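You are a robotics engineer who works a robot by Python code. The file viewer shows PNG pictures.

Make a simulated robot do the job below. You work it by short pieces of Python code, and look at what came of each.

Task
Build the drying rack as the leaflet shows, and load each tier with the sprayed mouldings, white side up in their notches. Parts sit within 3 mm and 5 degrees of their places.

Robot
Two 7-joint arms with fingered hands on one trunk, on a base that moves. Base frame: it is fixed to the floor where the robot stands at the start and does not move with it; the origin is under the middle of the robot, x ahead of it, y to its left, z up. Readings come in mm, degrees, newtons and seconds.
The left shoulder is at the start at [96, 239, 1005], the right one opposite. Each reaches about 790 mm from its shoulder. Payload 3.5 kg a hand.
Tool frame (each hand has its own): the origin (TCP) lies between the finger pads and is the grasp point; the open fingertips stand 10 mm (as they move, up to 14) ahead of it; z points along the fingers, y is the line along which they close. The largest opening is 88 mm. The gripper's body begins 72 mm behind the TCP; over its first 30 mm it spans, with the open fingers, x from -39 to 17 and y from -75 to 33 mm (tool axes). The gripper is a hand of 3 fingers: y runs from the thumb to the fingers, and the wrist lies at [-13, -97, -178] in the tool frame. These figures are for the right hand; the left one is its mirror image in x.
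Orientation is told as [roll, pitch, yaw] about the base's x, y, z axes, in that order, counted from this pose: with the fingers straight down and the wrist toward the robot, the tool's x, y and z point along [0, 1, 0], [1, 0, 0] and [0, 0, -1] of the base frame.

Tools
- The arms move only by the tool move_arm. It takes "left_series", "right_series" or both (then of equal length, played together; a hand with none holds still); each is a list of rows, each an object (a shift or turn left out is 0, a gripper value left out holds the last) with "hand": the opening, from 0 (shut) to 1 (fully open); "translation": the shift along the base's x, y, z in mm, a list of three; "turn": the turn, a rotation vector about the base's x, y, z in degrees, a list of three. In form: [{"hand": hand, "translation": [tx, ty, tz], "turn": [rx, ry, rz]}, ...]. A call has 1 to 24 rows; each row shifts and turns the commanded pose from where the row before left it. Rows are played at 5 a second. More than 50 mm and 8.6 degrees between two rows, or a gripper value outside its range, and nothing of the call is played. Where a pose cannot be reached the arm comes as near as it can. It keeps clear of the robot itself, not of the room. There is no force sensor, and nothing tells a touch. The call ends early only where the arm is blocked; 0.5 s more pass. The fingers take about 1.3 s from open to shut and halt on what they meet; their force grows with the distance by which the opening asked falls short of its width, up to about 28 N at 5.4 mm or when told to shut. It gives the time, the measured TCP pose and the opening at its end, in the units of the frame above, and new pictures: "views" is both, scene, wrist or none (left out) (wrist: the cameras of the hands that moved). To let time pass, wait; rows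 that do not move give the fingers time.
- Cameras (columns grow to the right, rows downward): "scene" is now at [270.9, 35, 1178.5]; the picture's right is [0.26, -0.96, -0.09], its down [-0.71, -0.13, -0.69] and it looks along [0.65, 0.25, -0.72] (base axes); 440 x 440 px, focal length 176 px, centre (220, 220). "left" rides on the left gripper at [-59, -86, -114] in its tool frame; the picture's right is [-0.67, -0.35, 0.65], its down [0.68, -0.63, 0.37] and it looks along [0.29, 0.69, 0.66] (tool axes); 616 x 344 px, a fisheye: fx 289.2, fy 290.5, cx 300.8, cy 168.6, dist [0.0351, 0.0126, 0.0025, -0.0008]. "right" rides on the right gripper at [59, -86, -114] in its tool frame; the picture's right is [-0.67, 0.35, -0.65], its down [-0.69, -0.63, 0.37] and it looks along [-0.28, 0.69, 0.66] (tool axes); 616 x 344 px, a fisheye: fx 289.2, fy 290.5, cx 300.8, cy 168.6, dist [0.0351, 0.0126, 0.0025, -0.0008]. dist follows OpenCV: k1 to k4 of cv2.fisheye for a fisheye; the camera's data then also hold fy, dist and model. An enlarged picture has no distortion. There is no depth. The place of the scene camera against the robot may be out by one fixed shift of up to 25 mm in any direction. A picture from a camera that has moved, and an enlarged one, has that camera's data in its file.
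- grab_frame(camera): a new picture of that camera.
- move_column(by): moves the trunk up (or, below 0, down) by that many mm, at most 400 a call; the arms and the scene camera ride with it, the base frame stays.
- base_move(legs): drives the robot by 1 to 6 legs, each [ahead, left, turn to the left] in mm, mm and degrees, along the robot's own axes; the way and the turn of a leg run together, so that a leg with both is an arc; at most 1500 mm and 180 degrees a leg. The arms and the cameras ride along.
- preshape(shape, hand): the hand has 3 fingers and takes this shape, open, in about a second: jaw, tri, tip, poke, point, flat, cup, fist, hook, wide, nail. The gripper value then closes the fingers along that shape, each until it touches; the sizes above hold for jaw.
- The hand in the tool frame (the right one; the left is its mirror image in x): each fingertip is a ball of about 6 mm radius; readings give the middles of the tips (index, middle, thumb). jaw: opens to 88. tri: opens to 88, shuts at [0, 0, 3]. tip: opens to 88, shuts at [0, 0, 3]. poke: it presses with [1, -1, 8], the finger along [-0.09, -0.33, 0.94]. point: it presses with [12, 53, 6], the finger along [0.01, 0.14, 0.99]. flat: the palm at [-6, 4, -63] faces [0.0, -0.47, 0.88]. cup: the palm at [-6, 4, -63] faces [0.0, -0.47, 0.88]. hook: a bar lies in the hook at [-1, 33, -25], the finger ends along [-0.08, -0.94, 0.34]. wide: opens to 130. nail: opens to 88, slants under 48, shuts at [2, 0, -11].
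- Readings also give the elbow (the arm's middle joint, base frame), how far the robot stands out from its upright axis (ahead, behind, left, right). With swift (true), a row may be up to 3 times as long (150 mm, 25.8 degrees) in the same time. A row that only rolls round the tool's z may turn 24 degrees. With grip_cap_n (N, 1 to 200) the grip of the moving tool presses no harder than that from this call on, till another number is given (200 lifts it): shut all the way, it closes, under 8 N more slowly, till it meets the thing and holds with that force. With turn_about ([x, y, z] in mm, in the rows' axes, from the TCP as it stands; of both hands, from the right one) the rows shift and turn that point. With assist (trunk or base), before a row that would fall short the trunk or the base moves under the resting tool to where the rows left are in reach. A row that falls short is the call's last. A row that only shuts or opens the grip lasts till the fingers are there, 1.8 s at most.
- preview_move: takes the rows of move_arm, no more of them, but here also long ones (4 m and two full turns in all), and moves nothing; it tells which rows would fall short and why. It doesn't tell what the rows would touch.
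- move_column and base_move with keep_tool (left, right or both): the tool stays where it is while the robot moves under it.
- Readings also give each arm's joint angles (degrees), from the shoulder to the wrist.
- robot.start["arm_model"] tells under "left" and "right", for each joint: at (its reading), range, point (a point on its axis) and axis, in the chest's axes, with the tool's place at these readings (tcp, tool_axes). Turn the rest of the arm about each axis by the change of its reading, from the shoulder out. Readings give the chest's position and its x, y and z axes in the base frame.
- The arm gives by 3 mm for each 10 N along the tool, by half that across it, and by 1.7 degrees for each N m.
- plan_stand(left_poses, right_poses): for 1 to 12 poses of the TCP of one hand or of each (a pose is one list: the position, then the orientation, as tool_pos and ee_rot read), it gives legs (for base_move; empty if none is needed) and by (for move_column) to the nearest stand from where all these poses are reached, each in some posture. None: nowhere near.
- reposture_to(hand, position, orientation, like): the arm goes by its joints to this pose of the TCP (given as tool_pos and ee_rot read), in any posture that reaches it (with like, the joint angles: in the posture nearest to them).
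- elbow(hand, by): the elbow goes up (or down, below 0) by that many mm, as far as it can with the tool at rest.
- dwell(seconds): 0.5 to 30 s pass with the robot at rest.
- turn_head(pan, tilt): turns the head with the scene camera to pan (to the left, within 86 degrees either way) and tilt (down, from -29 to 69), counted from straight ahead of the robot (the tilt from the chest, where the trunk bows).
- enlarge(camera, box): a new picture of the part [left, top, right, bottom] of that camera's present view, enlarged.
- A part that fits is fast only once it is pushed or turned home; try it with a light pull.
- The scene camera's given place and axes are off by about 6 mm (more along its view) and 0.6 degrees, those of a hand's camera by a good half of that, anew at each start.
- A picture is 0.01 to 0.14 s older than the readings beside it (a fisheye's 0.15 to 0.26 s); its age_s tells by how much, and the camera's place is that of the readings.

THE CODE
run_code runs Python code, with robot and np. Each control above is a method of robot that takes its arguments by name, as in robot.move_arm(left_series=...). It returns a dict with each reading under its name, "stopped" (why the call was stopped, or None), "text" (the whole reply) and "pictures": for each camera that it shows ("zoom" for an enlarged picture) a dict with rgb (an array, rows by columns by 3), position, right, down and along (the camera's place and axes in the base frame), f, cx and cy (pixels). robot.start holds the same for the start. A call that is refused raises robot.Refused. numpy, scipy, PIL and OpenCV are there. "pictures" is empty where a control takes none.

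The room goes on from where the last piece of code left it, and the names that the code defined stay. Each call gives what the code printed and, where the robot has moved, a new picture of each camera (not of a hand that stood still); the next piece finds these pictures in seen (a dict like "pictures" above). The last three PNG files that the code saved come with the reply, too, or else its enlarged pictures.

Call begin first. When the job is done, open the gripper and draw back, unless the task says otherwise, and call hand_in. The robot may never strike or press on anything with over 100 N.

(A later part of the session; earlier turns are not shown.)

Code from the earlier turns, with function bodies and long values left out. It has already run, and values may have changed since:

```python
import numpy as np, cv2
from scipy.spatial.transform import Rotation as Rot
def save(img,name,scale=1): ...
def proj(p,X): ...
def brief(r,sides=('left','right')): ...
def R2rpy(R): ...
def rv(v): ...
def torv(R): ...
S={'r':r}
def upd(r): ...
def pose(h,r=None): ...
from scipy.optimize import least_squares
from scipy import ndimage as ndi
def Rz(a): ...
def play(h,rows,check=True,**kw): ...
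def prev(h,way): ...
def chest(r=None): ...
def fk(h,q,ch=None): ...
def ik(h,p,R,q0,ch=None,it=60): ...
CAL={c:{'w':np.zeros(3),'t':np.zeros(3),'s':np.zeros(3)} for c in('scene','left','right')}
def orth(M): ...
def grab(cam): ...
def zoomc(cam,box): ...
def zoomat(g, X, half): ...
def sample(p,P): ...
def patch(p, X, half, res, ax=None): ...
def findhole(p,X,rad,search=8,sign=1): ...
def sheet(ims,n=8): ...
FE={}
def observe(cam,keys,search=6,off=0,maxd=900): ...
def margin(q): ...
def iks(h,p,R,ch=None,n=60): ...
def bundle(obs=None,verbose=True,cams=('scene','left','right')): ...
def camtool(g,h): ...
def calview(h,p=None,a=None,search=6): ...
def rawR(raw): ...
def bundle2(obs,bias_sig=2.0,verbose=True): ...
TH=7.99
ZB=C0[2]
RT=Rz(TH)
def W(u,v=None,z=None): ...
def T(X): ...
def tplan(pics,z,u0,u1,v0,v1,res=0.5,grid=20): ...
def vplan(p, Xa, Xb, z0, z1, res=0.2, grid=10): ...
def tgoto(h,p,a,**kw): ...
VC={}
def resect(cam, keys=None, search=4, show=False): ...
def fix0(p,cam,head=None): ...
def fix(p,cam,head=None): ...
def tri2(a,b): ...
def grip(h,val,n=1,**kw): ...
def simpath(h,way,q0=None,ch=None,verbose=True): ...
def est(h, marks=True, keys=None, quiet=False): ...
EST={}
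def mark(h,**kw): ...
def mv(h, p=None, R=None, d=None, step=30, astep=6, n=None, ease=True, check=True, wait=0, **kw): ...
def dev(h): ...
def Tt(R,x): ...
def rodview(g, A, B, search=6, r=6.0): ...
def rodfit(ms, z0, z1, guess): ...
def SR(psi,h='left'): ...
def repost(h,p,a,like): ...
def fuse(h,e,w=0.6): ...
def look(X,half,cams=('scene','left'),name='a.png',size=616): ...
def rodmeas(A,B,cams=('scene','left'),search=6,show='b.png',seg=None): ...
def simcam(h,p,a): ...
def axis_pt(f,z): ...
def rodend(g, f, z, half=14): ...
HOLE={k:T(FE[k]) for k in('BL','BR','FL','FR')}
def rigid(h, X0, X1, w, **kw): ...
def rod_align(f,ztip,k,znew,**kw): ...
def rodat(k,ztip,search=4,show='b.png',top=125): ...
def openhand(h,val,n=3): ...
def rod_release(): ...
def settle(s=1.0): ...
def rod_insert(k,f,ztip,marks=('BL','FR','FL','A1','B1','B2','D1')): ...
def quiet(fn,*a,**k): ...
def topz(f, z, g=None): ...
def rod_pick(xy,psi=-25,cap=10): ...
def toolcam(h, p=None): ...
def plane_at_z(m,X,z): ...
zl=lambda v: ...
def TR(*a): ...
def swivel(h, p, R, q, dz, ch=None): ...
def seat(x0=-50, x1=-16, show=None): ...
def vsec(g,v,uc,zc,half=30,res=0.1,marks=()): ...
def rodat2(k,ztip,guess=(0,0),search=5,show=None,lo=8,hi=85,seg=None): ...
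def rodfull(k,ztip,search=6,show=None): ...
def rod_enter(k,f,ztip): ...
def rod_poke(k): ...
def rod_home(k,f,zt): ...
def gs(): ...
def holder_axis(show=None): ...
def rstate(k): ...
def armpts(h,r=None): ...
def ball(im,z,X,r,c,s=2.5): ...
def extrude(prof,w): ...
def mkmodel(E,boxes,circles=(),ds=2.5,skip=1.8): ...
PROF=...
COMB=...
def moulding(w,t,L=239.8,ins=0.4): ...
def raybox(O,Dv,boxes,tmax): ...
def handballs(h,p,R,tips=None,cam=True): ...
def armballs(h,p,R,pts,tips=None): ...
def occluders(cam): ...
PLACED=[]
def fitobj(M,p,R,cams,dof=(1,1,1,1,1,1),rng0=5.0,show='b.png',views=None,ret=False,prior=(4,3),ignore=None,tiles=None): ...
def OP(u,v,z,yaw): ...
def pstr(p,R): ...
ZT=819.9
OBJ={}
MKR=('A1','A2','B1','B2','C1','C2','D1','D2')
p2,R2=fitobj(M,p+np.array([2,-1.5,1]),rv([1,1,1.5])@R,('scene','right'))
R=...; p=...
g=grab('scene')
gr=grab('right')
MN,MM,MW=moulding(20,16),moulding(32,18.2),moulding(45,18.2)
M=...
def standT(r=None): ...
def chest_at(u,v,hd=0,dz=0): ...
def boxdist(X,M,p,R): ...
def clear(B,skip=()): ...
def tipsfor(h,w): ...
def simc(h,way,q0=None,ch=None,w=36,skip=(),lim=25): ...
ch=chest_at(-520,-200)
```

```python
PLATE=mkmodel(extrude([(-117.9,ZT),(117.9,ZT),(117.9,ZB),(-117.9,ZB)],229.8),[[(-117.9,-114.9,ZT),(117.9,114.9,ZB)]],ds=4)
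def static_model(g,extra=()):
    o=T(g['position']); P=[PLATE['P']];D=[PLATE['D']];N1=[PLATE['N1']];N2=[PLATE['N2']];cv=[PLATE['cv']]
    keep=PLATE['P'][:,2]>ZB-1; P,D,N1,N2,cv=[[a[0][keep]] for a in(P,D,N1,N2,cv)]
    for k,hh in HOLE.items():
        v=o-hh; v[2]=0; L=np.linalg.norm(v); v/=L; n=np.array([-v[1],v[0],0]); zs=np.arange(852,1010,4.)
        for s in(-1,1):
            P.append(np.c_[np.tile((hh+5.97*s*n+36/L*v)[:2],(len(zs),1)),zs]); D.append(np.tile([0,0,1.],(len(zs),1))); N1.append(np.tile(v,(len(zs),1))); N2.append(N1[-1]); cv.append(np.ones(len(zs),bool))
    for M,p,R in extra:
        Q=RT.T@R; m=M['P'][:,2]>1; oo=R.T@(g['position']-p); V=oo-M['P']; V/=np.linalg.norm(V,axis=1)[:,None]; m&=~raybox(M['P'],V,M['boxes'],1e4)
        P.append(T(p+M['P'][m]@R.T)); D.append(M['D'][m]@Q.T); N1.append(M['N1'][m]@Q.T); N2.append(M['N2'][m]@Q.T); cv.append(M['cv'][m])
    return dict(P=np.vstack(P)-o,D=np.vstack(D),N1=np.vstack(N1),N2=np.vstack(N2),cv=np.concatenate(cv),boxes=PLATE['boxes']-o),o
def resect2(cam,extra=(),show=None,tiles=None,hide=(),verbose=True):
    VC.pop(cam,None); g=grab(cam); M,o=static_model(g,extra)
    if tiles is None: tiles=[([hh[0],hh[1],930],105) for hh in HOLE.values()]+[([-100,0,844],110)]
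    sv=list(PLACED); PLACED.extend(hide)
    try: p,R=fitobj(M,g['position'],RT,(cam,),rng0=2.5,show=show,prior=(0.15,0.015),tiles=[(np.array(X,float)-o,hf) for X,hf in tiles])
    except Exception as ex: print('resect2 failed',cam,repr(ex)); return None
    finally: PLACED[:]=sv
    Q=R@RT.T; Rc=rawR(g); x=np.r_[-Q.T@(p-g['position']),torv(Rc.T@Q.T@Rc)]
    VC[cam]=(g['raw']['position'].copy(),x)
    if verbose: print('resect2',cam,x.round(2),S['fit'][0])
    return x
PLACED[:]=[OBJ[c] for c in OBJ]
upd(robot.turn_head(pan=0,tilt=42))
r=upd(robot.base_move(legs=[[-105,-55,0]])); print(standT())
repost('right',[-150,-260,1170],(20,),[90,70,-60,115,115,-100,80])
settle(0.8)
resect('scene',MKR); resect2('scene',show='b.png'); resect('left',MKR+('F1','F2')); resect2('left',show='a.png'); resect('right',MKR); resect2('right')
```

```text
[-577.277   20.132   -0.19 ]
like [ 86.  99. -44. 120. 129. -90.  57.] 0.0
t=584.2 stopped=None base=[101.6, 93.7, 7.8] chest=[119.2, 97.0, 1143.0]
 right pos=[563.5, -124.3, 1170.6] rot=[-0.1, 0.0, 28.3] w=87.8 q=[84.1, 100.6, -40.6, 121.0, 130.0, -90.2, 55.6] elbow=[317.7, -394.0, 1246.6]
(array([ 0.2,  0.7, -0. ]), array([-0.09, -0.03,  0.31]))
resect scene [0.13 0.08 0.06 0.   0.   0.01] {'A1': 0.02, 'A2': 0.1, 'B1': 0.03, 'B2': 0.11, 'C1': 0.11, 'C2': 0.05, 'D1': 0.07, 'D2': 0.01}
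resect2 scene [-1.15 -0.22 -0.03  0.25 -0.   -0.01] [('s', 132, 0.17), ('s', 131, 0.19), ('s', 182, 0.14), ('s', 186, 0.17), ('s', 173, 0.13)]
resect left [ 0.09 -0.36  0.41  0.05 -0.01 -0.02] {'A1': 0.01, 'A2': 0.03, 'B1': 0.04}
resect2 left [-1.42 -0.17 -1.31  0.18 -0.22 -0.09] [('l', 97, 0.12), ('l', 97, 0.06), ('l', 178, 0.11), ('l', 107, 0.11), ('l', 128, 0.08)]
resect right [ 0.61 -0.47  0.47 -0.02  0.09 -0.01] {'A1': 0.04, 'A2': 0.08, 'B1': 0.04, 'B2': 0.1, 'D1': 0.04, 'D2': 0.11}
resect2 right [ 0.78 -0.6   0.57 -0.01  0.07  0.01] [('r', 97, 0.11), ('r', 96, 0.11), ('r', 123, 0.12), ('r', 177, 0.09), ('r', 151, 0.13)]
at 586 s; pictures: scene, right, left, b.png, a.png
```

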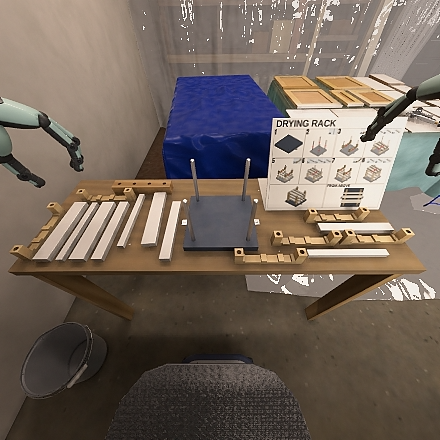

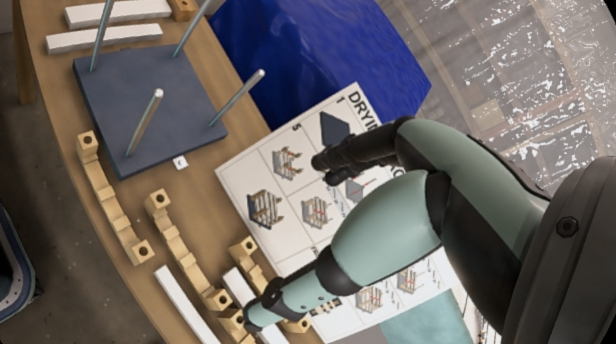

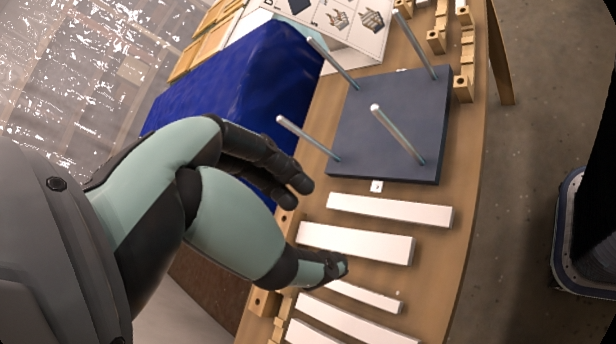

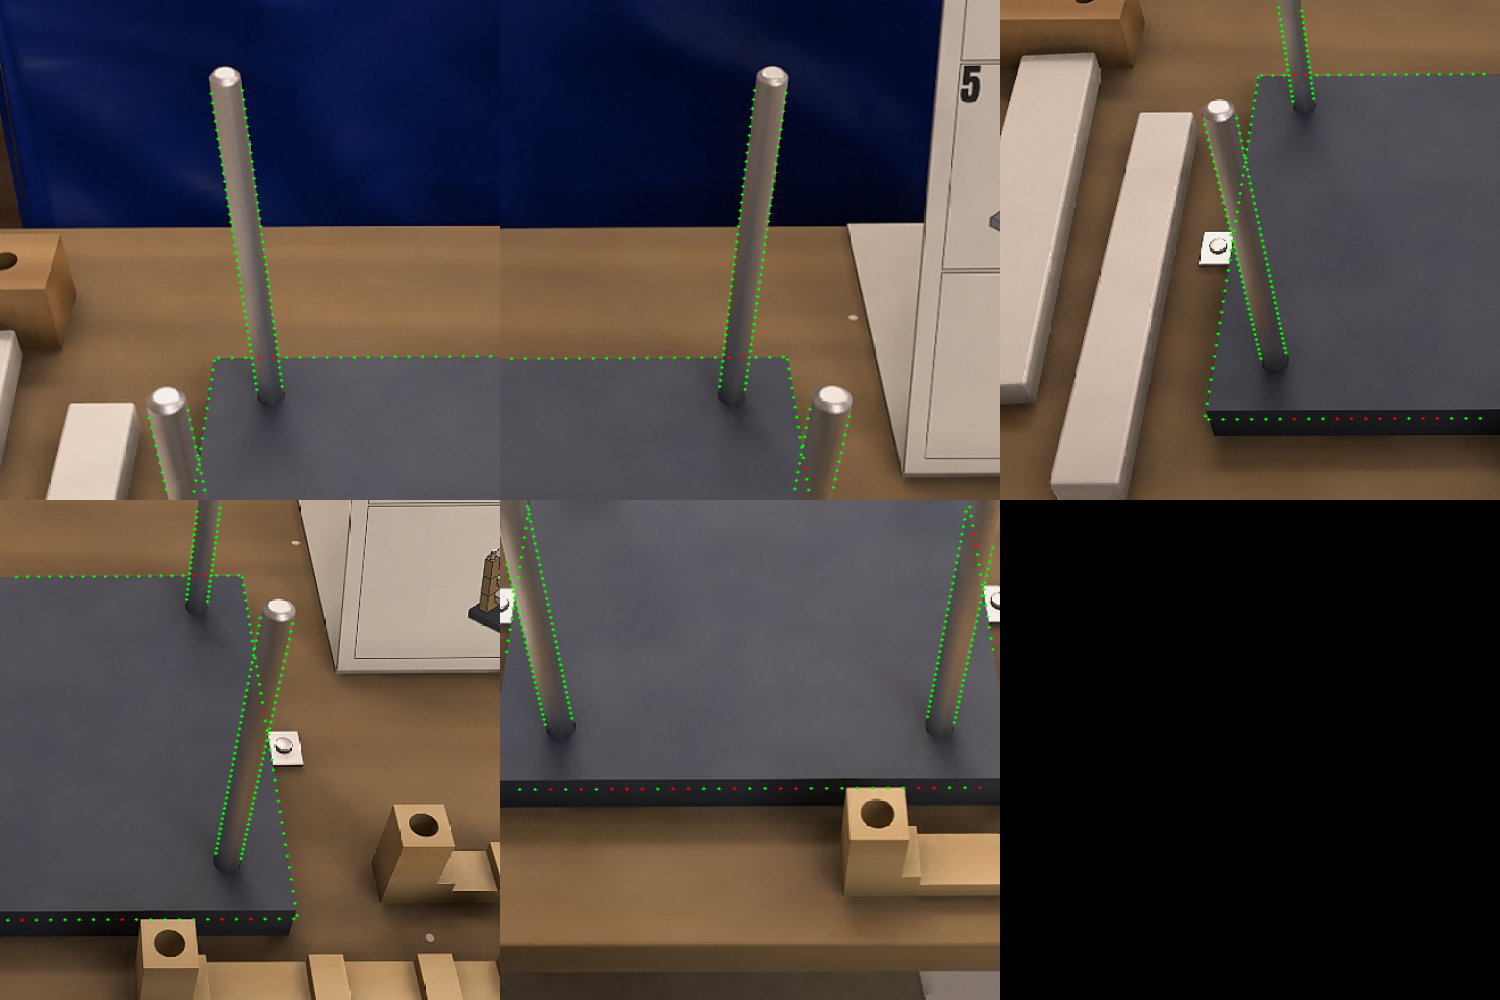

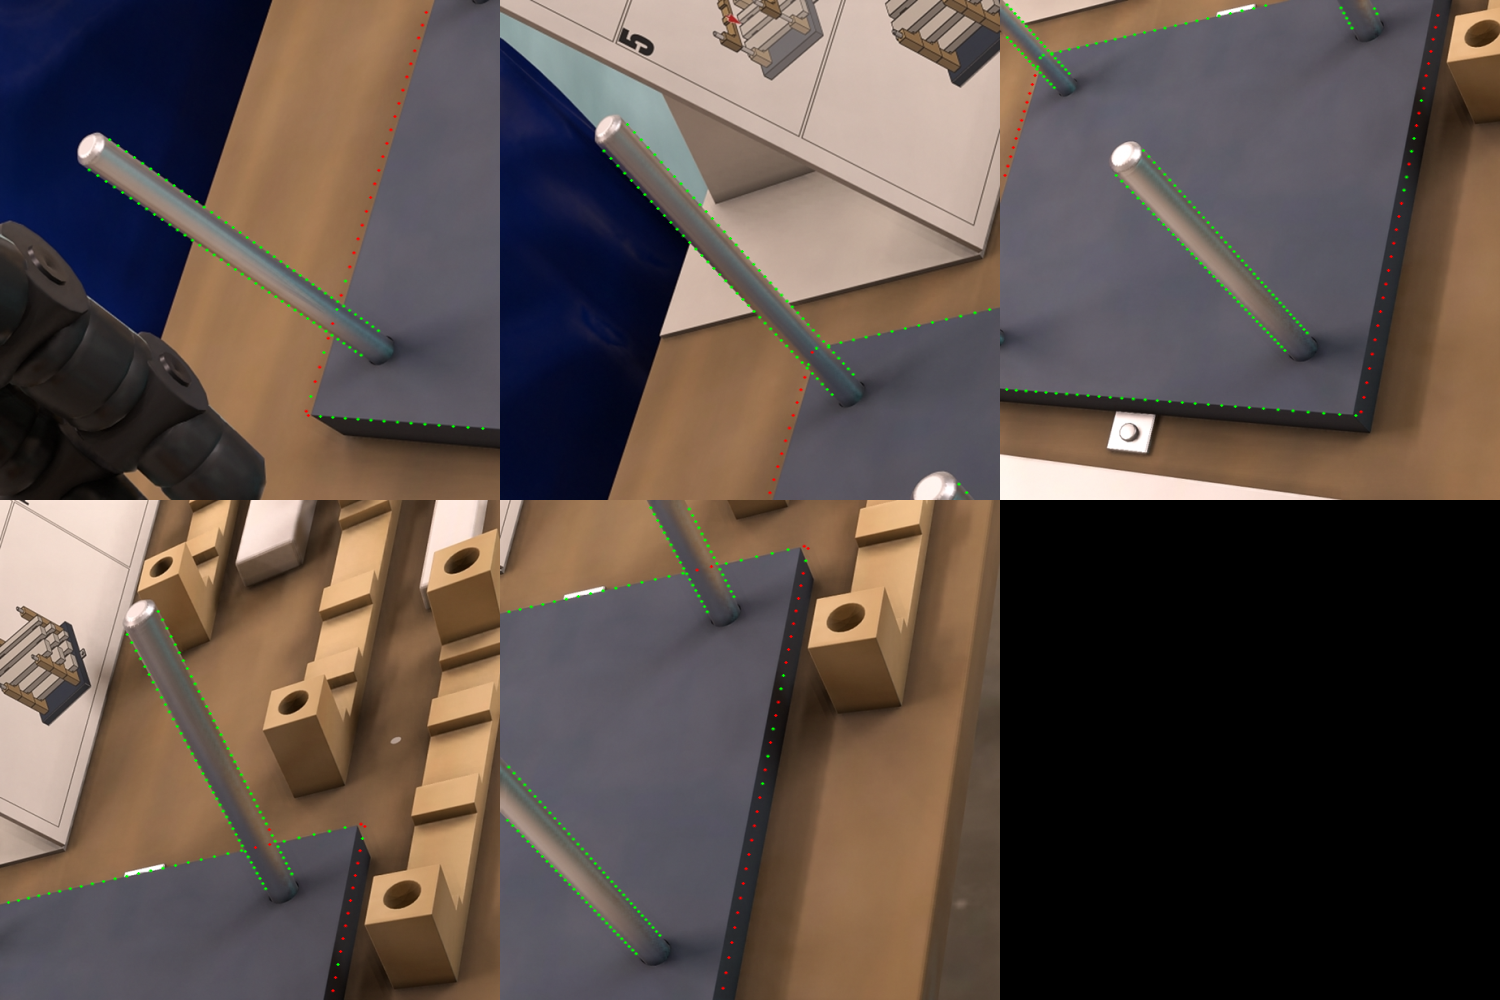

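```python
resect('scene',MKR+('E1','E2','F1','F2')); g=grab('scene')
def edgepos(g,X,n,t,L=40,R=5):
    z=zoomat(g,W(X),L+15); a=np.arange(-R,R,0.05); b=np.arange(-L,L,1.)
    im=sample(z,W(np.array(X,float)+a[:,None,None]*np.array(n,float)+b[None,:,None]*np.array(t,float))).mean(1)
    G=np.linalg.norm(ndi.gaussian_filter1d(np.log(im+40),4,axis=0,order=1),axis=1); return (np.array(X)@np.array(n)+a[G.argmax()]).round(2)
print([edgepos(g,X,n,t) for X,n,t in (((115,0,ZB),(1,0,0),(0,1,0)),((-115,10,ZB),(1,0,0),(0,1,0)),((60,115,ZB),(0,1,0),(1,0,0)),((60,-115,ZB),(0,1,0),(1,0,0)))])
PLATE=mkmodel(extrude([(-114.9,ZT),(114.9,ZT),(114.9,ZB),(-114.9,ZB)],229.8),[[(-114.9,-114.9,ZT),(114.9,114.9,ZB)]],ds=4)
for c in('scene','left','right'): resect2(c)
```

```text
resect scene [ 0.13  0.07  0.08 -0.   -0.    0.  ] {'A1': 0.04, 'A2': 0.12, 'B1': 0.05, 'B2': 0.11, 'C1': 0.12, 'C2': 0.02, 'D1': 0.06, 'D2': 0.02, 'E1': 0.03, 'E2': 0.06, 'F1': 0.02, 'F2': 0.04}
[np.float64(114.95), np.float64(-114.9), np.float64(114.35), np.float64(-114.75)]
resect2 scene [-0.05  0.1  -0.43  0.05  0.02 -0.02] [('s', 131, 0.18), ('s', 131, 0.18), ('s', 189, 0.17), ('s', 189, 0.12), ('s', 182, 0.12)]
resect2 left [-1.01 -0.19 -0.67  0.14 -0.15 -0.08] [('l', 122, 0.11), ('l', 107, 0.08), ('l', 216, 0.09), ('l', 119, 0.11), ('l', 156, 0.07)]
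resect2 right [ 0.45 -1.11  0.32  0.03  0.08  0.04] [('r', 111, 0.1), ('r', 127, 0.12), ('r', 138, 0.1), ('r', 216, 0.09), ('r', 180, 0.13)]
at 586 s; pictures: 2468_zoom.png, 2469_zoom.png, 2470_zoom.png
```

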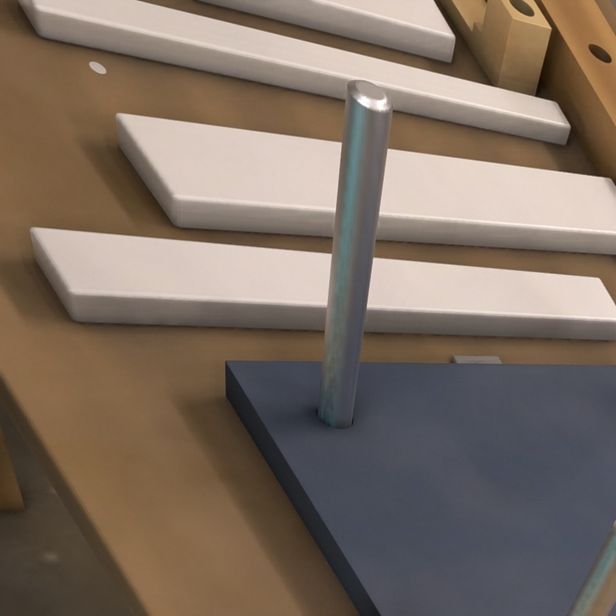

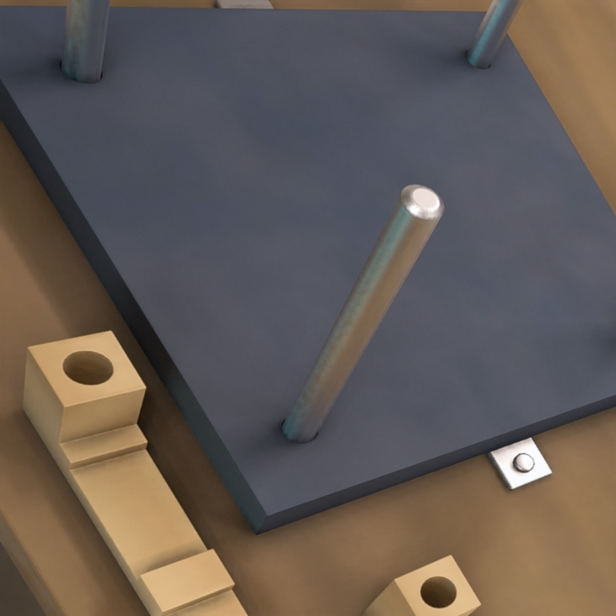

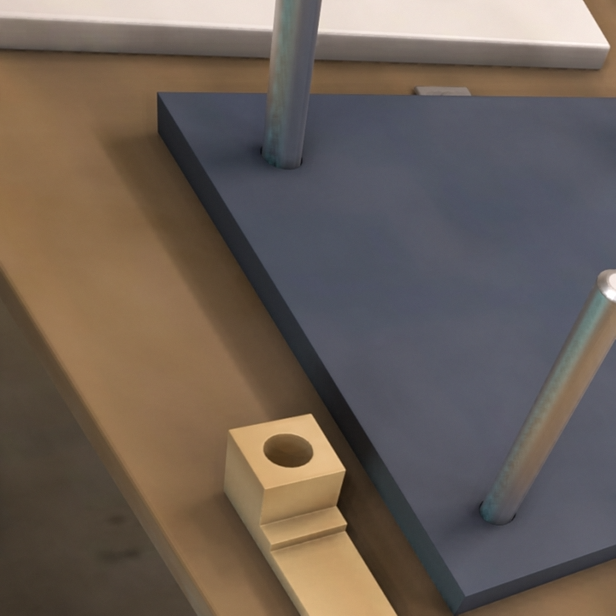

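```python
def marks(): return [k for k in FE if k[0] in OBJ and k[0] in 'ABCDEF' and k not in HOLE and k[0] not in USED]
USED=set()
def grasp_pose(name,h,s,zc,flip=None):
    M,p,R=OBJ[name]; X=p+R@np.array([s,0,zc]); yaw=np.degrees(np.arctan2(*(RT.T@R[:,0])[[1,0]]))-90
    yaw=(yaw+90)%180-90 if flip is None else (yaw-flip+90)%180-90+flip
    return T(X),TR(yaw)
def refit(name,cams,show=None,rng0=2.5):
    M,p,R=OBJ[name]; PLACED[:]=[o for k,o in OBJ.items() if k!=name]
    p2,R2=fitobj(M,p,R,cams,dof=(1,1,0,0,0,1),rng0=rng0,show=show); return p2,R2
def est_on(h,name,show=None):
    # tool pose from seeing a part whose place is known
    VC.pop(h,None); g=grab(h); M,p,R=OBJ[name]; PLACED[:]=[o for k,o in OBJ.items() if k!=name]
    Rt=rawR(g)@CAL[h]['TR'].T; pt=g['position']-Rt@CAL[h]['Tp']
    pr,Rr=pose(h); pr=pr+Rz(g['head'])@CAL[h]['s']
    p2,R2=fitobj(M,p,R,(h,),dof=(1,1,1,0,0,0),rng0=3,show=show,prior=(0.1,1))
    ps=pt+(p-p2); print('est_on',name,'sight',T(ps).round(2),'cam',T(pt).round(2),'read',T(pr).round(2),S['fit'][0])
    return 0.6*ps+0.2*pt+0.2*pr, rv(0.5*torv(Rt@Rr.T))@Rr
h='right'; mark('right',keys=marks()); mark('left',keys=marks())
pg,Rg=grasp_pose('A',h,-9,11.5); print(pg,R2rpy(Rg))
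upd(robot.move_arm(right_series=[{'hand':0.37}],grip_cap_n=200))
mv(h,[pg[0]-20,pg[1]-30,1060],Rg); mv(h,pg+[0,0,60],Rg,wait=0.8); brief(S['r'],(h,))
e=est(h,keys=marks()); e2=est_on(h,'A','b.png'); fuse(h,e2,0.9)
```

```text
resect right [ 0.61 -0.47  0.47 -0.02  0.09 -0.01] {'A1': 0.04, 'A2': 0.08, 'B1': 0.04, 'B2': 0.1, 'D1': 0.04, 'D2': 0.11}
est right cam [-148.98 -259.13 1169.39] read [-149.78 -259.35 1170.09] drot [-0.05  0.   -0.06]
resect left [ 0.09 -0.36  0.41  0.05 -0.01 -0.02] {'A1': 0.01, 'A2': 0.03, 'B1': 0.04}
est left cam [-165.62  245.07 1150.67] read [-165.35  246.46 1150.84] drot [0.06 0.02 0.02]
[-146.374 -130.313  831.4  ] [0.    0.    8.014]
t=592.0 stopped=None base=[101.6, 93.7, 7.8] chest=[120.7, 97.2, 1143.6]
 right pos=[547.1, 3.4, 893.2] rot=[0.0, -0.3, 7.9] w=33.2 q=[68.3, 63.1, -70.4, 136.1, 69.0, -102.5, 122.7] elbow=[447.7, -309.0, 1101.3]
resect: no marks
est right cam [-146.79 -129.85  891.02] read [-148.27 -130.61  892.59] drot [0.04 0.06 0.03]
est_on A sight [-146.68 -129.43  890.26] cam [-146.79 -129.85  891.02] read [-148.27 -130.61  892.59] [('r', 46, 0.08), ('r', 19, 0.04)]
at 592 s; pictures: scene, right, b.png
```

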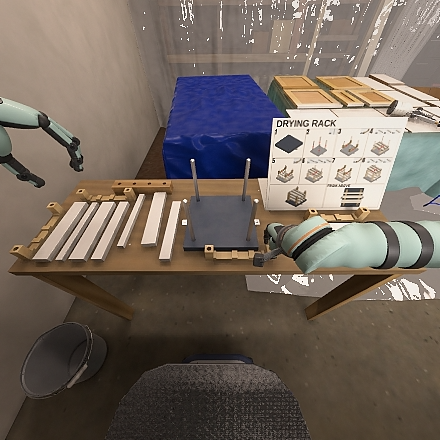

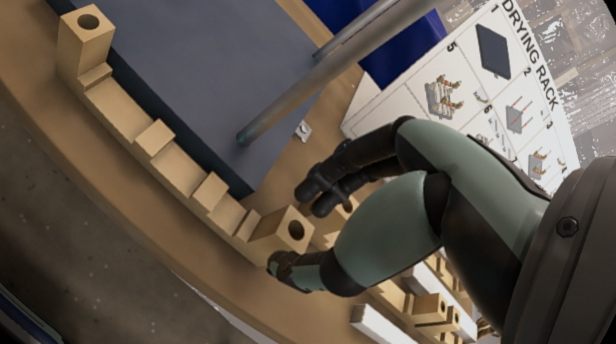

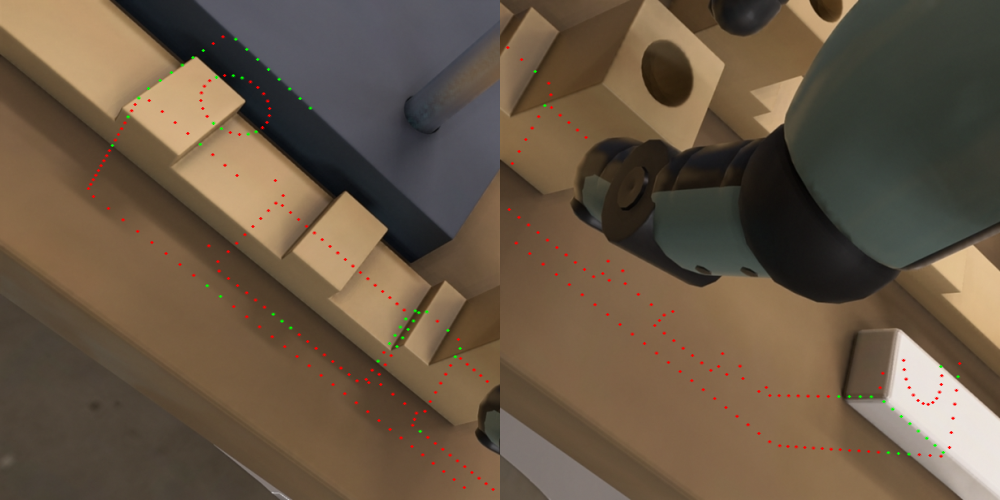

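```python
EST[h]=e
mv(h,[-170,-200,1060],Rg); mv(h,[-170,-300,1120],(20,)); brief(S['r'],(h,))
upd(robot.turn_head(pan=-15,tilt=48)); settle(0.8)
print(resect('scene',[k for k in marks() if k[0]!='A']) is None)
g=grab('scene'); save(tplan([zoomat(g,W(u,v,838),110) for u in(0,-130) for v in(-500,-330,-160,10)],838,-200,70,-620,120,0.55,20),'a.png')
```

```text
t=595.3 stopped=None base=[101.6, 93.7, 7.8] chest=[118.7, 96.4, 1142.1]
 right pos=[548.6, -168.3, 1120.6] rot=[0.4, 0.3, 27.9] w=33.2 q=[77.0, 115.6, -48.4, 126.9, 127.4, -69.9, 38.7] elbow=[245.2, -405.7, 1265.5]
 !! right joints allow a turn about the tool's z of: [70.0, -50.0]
resect scene [ 0.12  0.09 -0.04  0.    0.01 -0.  ] {'B1': 0.04, 'B2': 0.03, 'C1': 0.01, 'C2': 0.05, 'D1': 0.02, 'D2': 0.04, 'F2': 0.03}
False
at 597 s; pictures: scene, right, a.png
```

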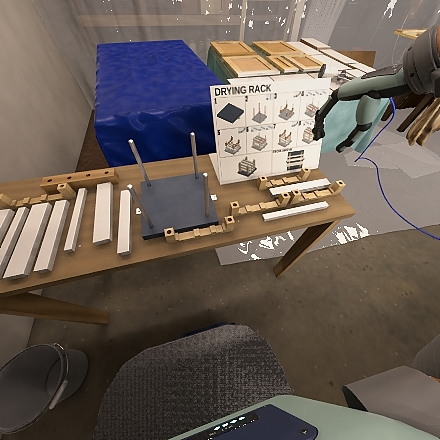

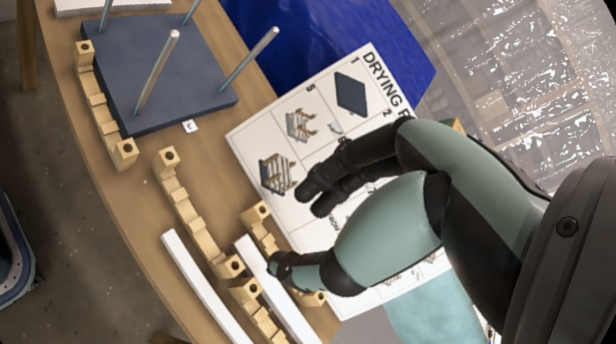

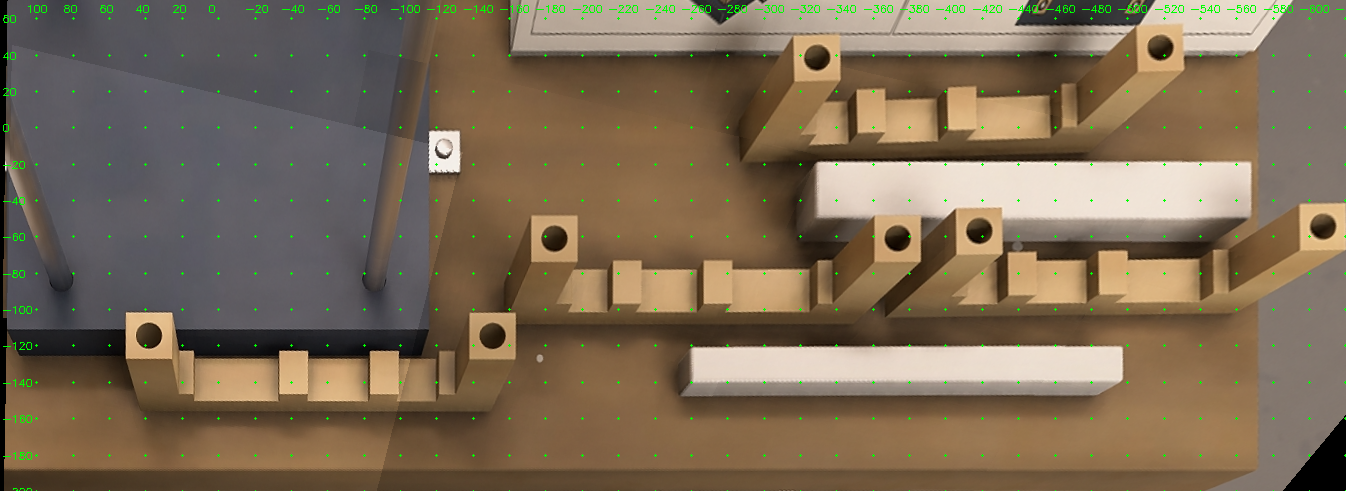

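```python
OBJ['A']=(COMB,)+OP(-134.8,-52.5,ZT,-90)
resect('right',[k for k in marks() if k[0]!='A'])
p,R=refit('A',('scene','right'),'b.png',rng0=4); print(pstr(p,R),S['fit']); OBJ['A']=(COMB,p,R)
def setmarks(c,sg=None):
    M,p,R=OBJ[c]; s=1 if c=='A' else -1
    FE[c+'1']=p+R@[-s*87.9,0,50]; FE[c+'2']=p+R@[s*87.9,0,50]
setmarks('A')
mark(h,keys=marks())
pg,Rg=grasp_pose('A',h,86,40); print(pg)
simc(h,[(pg+[-20,-30,200],(Rg,)),(pg+[0,0,50],(Rg,)),(pg,(Rg,)),(pg+[-11,-87,0],(Rg,))],skip=('A',))
mv(h,pg+[-20,-30,200],Rg); mv(h,pg+[0,0,45],Rg,wait=0.8)
e2=est_on(h,'A','b.png')
```

```text
resect right [ 0.7   0.76 -1.01  0.04 -0.01  0.06] {'B1': 0.06, 'B2': 0.07, 'C1': 0.04, 'D1': 0.07, 'D2': 0.05}
p=[-134.65  -54.31  819.9 ] roll 0.00 pitch 0.00 yaw -90.05 ([('s', 182, 0.06), ('s', 253, 0.1), ('r', 268, 0.12), ('r', 279, 0.12)], array([0.017, 0.026, 0.017]))
resect right [ 0.71  0.75 -1.04  0.04 -0.01  0.06] {'A1': 0.01, 'A2': 0.03, 'B1': 0.05, 'B2': 0.07, 'C1': 0.04, 'D1': 0.06, 'D2': 0.05}
est right cam [-169.59 -300.47 1119.56] read [-170.7  -300.44 1119.79] drot [-0.08  0.18  0.06]
[-134.733 -140.311  859.9  ]
[-155. -170. 1060.]  [  88.   80.  -56.  138.  105. -104.  113.] err 0.0 m 6 elb [-331. -458. 1213.] {}
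[-135. -140.  910.]  [  69.   65.  -67.  134.   73. -100.  118.] err 0.0 m 10 elb [-293. -433. 1110.] {}
[-135. -140.  860.]  [ 63.  62. -70. 130.  62. -96. 116.] err 0.0 m 13 elb [-298. -430. 1077.] {'B': (4.5, 14), 'plate': (17.1, 0)}
[-146. -227.  860.]  [ 56.  80. -68. 134.  56. -78. 104.] err 0.0 m 10 elb [-366. -486. 1119.] {'plate': (24.8, 0), 'B': (1.6, 14)}
est_on A sight [-135.21 -140.94  905.03] cam [-135.24 -139.82  902.95] read [-136.27 -141.49  905.49] [('r', 222, 0.12), ('r', 204, 0.12)]
at 602 s; pictures: scene, right, b.png
```

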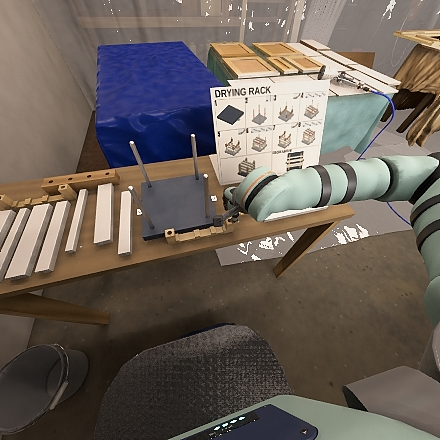

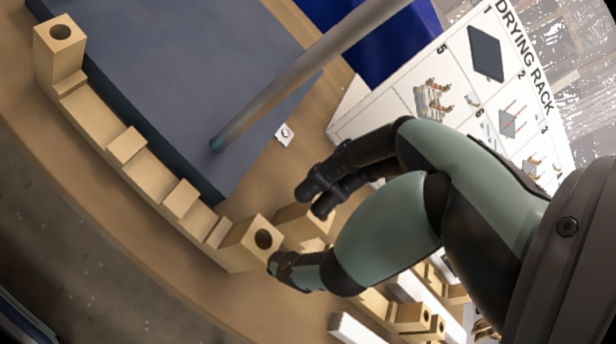

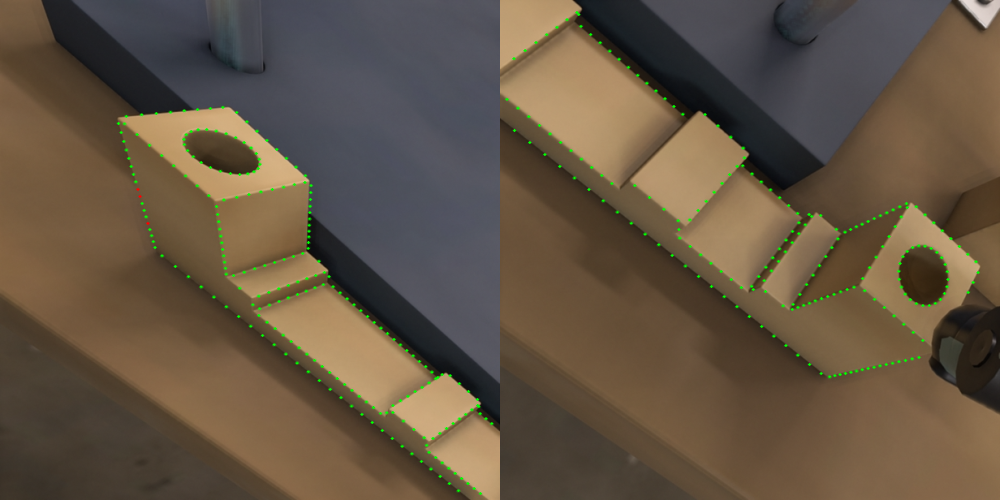

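```python
fuse(h,e2,0.9)
pg=pg+[0,0,3]
mv(h,pg,Rg,step=12)
r=upd(robot.move_arm(right_series=[{'hand':0.0}],grip_cap_n=15)); r=settle(0.5); print(r['right_gripper_width'],r['right_fingertips'])
assert 17<r['right_gripper_width']<28
mv(h,d=[-13,-12,0.5],step=5); mv(h,d=[0,-73,0],step=10,wait=0.5); print(dev(h))
openhand(h,0.37,2)
mv(h,d=[0,0,50],step=15); mv(h,[-160,-140,900],Rg,wait=0.8)
OBJ['A']=(COMB,)+OP(-147.6,-139.3,ZT,-90)
resect('scene',[k for k in marks() if k[0]!='A']+['A1'],search=5)
p,R=refit('A',('scene','right'),'b.png',rng0=5); print(pstr(p,R),S['fit'])
```

```text
17.7 [[4.6, 14.5, 4.2], [-9.8, 13.5, 3.3], [0.3, -17.2, 1.9]]
(array([-0.8,  0.6,  1.3]), array([ 0.1 , -0.3 , -0.24]))
resect scene [ 0.18  0.02 -0.16  0.    0.01 -0.01] {'D1': 0.02, 'D2': 0.03, 'F2': 0.03}
p=[-149.87 -140.31  819.9 ] roll 0.00 pitch 0.00 yaw -88.87 ([('s', 101, 0.48), ('s', 22, 0.65), ('r', 179, 0.14), ('r', 63, 0.14)], array([0.039, 0.066, 0.04 ]))
at 614 s; pictures: scene, right, b.png
```

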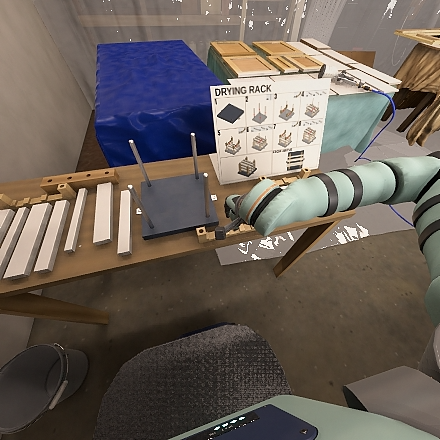

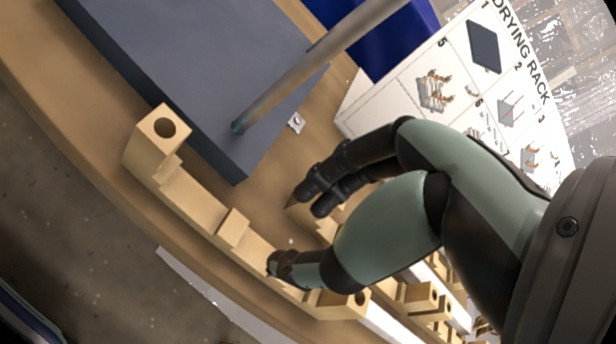

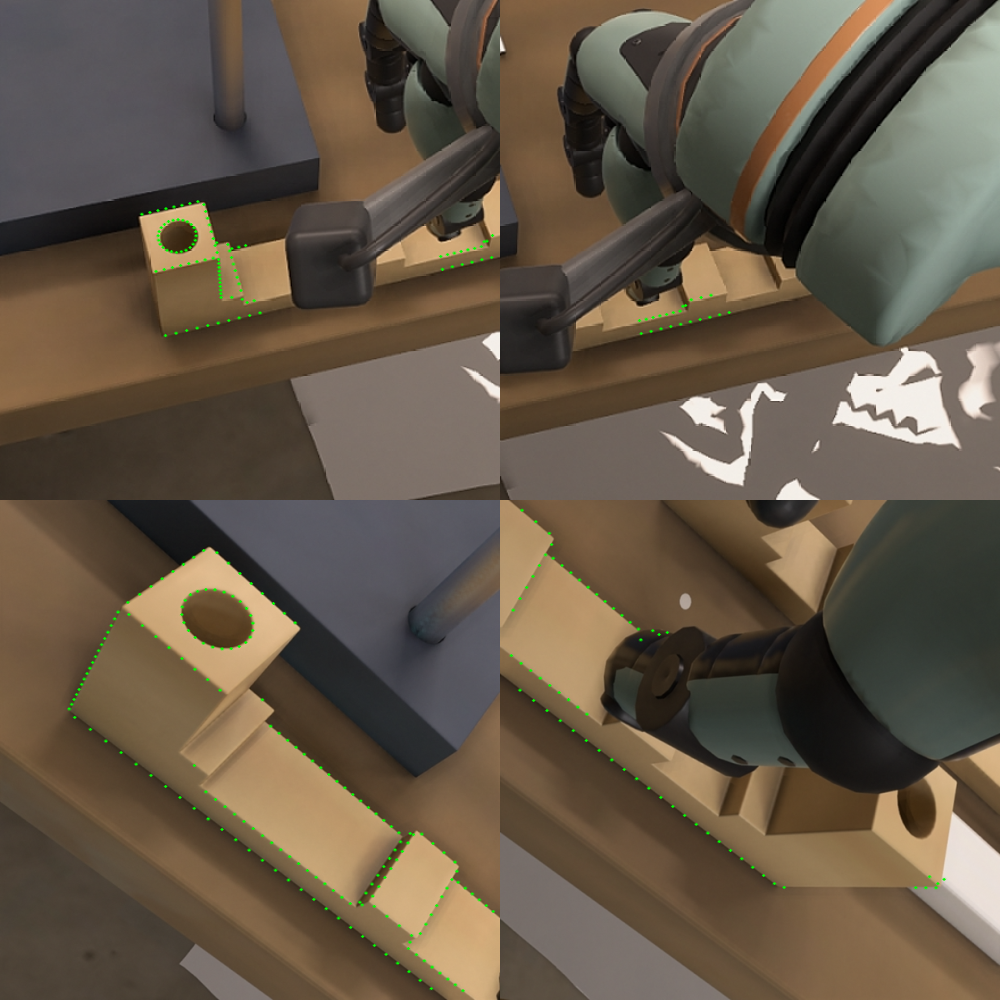

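```python
OBJ['A']=(COMB,p,R); setmarks('A')
pg,Rg=grasp_pose('A',h,-9,11.5)
mv(h,pg+[0,0,25],Rg,step=15,wait=0.8); e2=est_on(h,'A'); fuse(h,e2,0.9)
mv(h,pg,Rg,step=8,wait=0.7); e2=est_on(h,'A'); print(RT.T@(e2[0]-EST[h][0])); fuse(h,e2,0.9)
if np.linalg.norm(W(pg)-EST[h][0])>0.7: mv(h,pg,Rg,n=2,ease=False,wait=0.5)
r=upd(robot.move_arm(right_series=[{'hand':0.0}],grip_cap_n=20)); r=settle(0.5); print(r['right_gripper_width'],r['right_fingertips'])
HELD={}
def toolpose_cam(h):
    g=grab(h); Rt=rawR(g)@CAL[h]['TR'].T; return g['position']-Rt@CAL[h]['Tp'],Rt
def inhand(h,show=None,rng0=3):
    # pose of the held part in the tool frame, from the hand's own camera
    name,M,pt,Rt=HELD[h]; VC.pop(h,None); p,R=toolpose_cam(h); PLACED[:]=[o for k,o in OBJ.items() if k!=name]
    p2,R2=fitobj(M,p+R@pt,R@Rt,(h,),rng0=rng0,show=show,prior=(1.0,1.5)); pt2,Rt2=R.T@(p2-p),R.T@R2
    d=(pt2-pt).round(2),torv(Rt2@Rt.T).round(2); HELD[h]=(name,M,pt2,Rt2); return d,S['fit'][0]
def take(h,name):
    M,p,R=OBJ.pop(name); pt,Rt=EST[h]; HELD[h]=(name,M,Rt.T@(p-pt),Rt.T@R); USED.add(name)
take(h,'A'); print(inhand(h))
mv(h,d=[0,0,10],step=4,wait=0.5)
for i in range(5):
    print(S['r']['time_s'],S['r']['right_gripper_width'],inhand(h,'b.png')); settle(1.5)
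print(HELD[h][2],S['r']['right_fingertips'])
```

```text
est_on A sight [-147.7  -129.84  856.31] cam [-147.77 -129.53  855.13] read [-148.4  -130.8   855.09] [('r', 169, 0.11), ('r', 112, 0.12)]
est_on A sight [-148.81 -131.09  831.52] cam [-148.64 -130.81  830.07] read [-150.08 -133.39  832.09] [('r', 174, 0.09), ('r', 112, 0.12)]
[ 1.02  -0.18  -0.054]
17.1 [[4.9, 13.0, 2.3], [-8.7, 14.8, 2.8], [0.0, -16.0, 1.8]]
((array([-1.06, -0.93, -0.22]), array([ 0.92, -0.05,  0.76])), [('r', 157, 0.11), ('r', 115, 0.11)])
623.0 17.1 ((array([0.15, 0.02, 0.17]), array([-0.07,  0.99,  0.1 ])), [('r', 149, 0.11), ('r', 130, 0.1)])
624.5 17.1 ((array([-0.01, -0.03, -0.01]), array([-0.  ,  0.02, -0.02])), [('r', 149, 0.1), ('r', 134, 0.11)])
626.0 16.8 ((array([-0.26,  0.21,  0.07]), array([ 0.12,  0.18, -1.03])), [('r', 149, 0.1), ('r', 135, 0.1)])
627.5 16.8 ((array([-0.  ,  0.01,  0.01]), array([-0.01,  0.01, -0.02])), [('r', 149, 0.11), ('r', 127, 0.11)])
629.0 16.8 ((array([ 0.01, -0.01,  0.  ]), array([ 0.01, -0.01,  0.  ])), [('r', 149, 0.1), ('r', 127, 0.12)])
[-10.18   -0.728  11.514] [[4.9, 13.0, 2.3], [-8.7, 14.8, 2.8], [-0.3, -15.7, 1.5]]
at 630 s; pictures: scene, right, b.png
```

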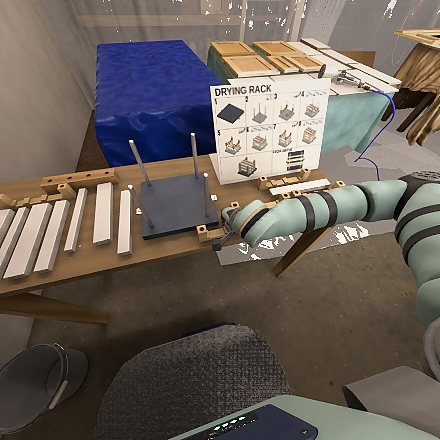

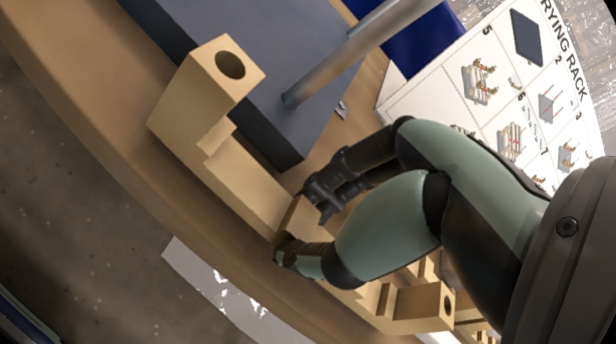

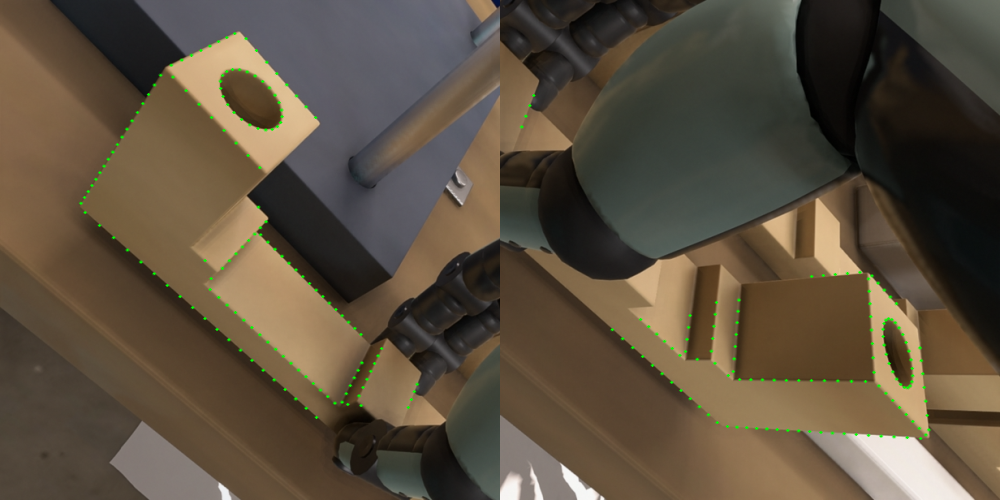

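```python
def objpose(h):
    n,M,pt,Rt=HELD[h]; p,R=EST[h]; return p+R@pt,R@Rt
def tool_for(h,po,Ro):
    n,M,pt,Rt=HELD[h]; R=Ro@Rt.T; return T(po-R@pt),R
def obj_to(h,u,v,z,yaw,**kw):
    p,R=tool_for(h,*OP(u,v,z,yaw)); return mv(h,p,R,**kw)
pts=np.array([[-100,-85,1064],[100,-85,1064],[-100,-85,844],[100,-85,844]])
for p,a in (([-20,330,1060],(-68,-35)),):
    print(proj(simcam('left',p,a),W(pts)).round().tolist(),prev('left',[(W(p),TR(*a))]).split('\n')[0])
mv('left',p,a); brief(S['r'],('left',))
mv(h,d=[-5,0,60],step=15); mv(h,d=[0,0,145],step=25); print(inhand(h))
obj_to(h,-60,-110,1036,-45,step=20,astep=5); obj_to(h,0,-84.9,1026,0,step=20,astep=5,wait=0.6); print(inhand(h)); brief(S['r'],(h,))
upd(robot.turn_head(pan=-12,tilt=32)); settle(0.8)
def held_world(h,cams,show='b.png',res=True,rng0=3,extra=None):
    name,M=HELD[h][:2]; p,R=objpose(h); PLACED[:]=list(OBJ.values())
    if res:
        for c in cams: resect2(c,hide=[(M,p,R)],verbose=(res=='v'),extra=extra if extra is not None else [OBJ[k] for k in OBJ if k in USED and k in 'ABCDEF'])
    p2,R2=fitobj(M,p,R,cams,rng0=rng0,show=show)
    # keep the tracked tool pose, absorb the difference in the grip
    pt,Rt=EST[h]; HELD[h]=(name,M,Rt.T@(p2-pt),Rt.T@R2); return p2,R2
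p,R=held_world(h,('scene','left'),res='v'); print(pstr(p,R),S['fit'])
```

```text
[[415.0, 24.0], [338.0, 99.0], [493.0, 118.0], [412.0, 174.0]] every row is in reach
t=633.6 stopped=None base=[101.6, 93.7, 7.8] chest=[119.4, 97.8, 1143.7]
 left pos=[610.0, 478.3, 1059.7] rot=[0.0, -35.4, -59.9] w=37.5 q=[45.1, 67.3, -13.4, 78.3, 155.0, -81.9, -38.8] elbow=[250.5, 611.7, 1076.3]
 !! left joints allow a turn about the tool's z of: [30.0, -60.0]
((array([-0.13, -0.31, -0.04]), array([-0.29, -0.28,  2.07])), [('r', 153, 0.11), ('r', 122, 0.11)])
((array([1.11, 0.01, 0.18]), array([ 0.32, -0.38, -1.23])), [('r', 151, 0.11), ('r', 155, 0.08)])
t=643.5 stopped=None base=[101.6, 93.7, 7.8] chest=[120.0, 98.7, 1143.4]
 right pos=[676.1, 68.3, 1039.8] rot=[-0.7, -0.9, 100.0] w=16.5 q=[80.9, 45.8, -43.6, 74.5, 136.4, -101.3, -16.5] elbow=[498.4, -215.9, 1128.1]
resect2 scene [-0.29  0.07 -0.82  0.08  0.01  0.03] [('s', 125, 0.15), ('s', 85, 0.09), ('s', 189, 0.13), ('s', 180, 0.09), ('s', 176, 0.08)]
resect2 left [-0.21 -0.73  1.09  0.   -0.02 -0.  ] [('l', 190, 0.08), ('l', 128, 0.09), ('l', 204, 0.12), ('l', 148, 0.06), ('l', 156, 0.08)]
p=[  -3.54  -86.52 1027.27] roll -0.51 pitch -0.37 yaw 2.39 ([('s', 222, 0.16), ('s', 163, 0.16), ('l', 119, 0.22), ('l', 145, 0.22)], array([0.09 , 0.044, 0.048, 0.1  , 0.04 , 0.038]))
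at 646 s; pictures: scene, right, left, b.png
```

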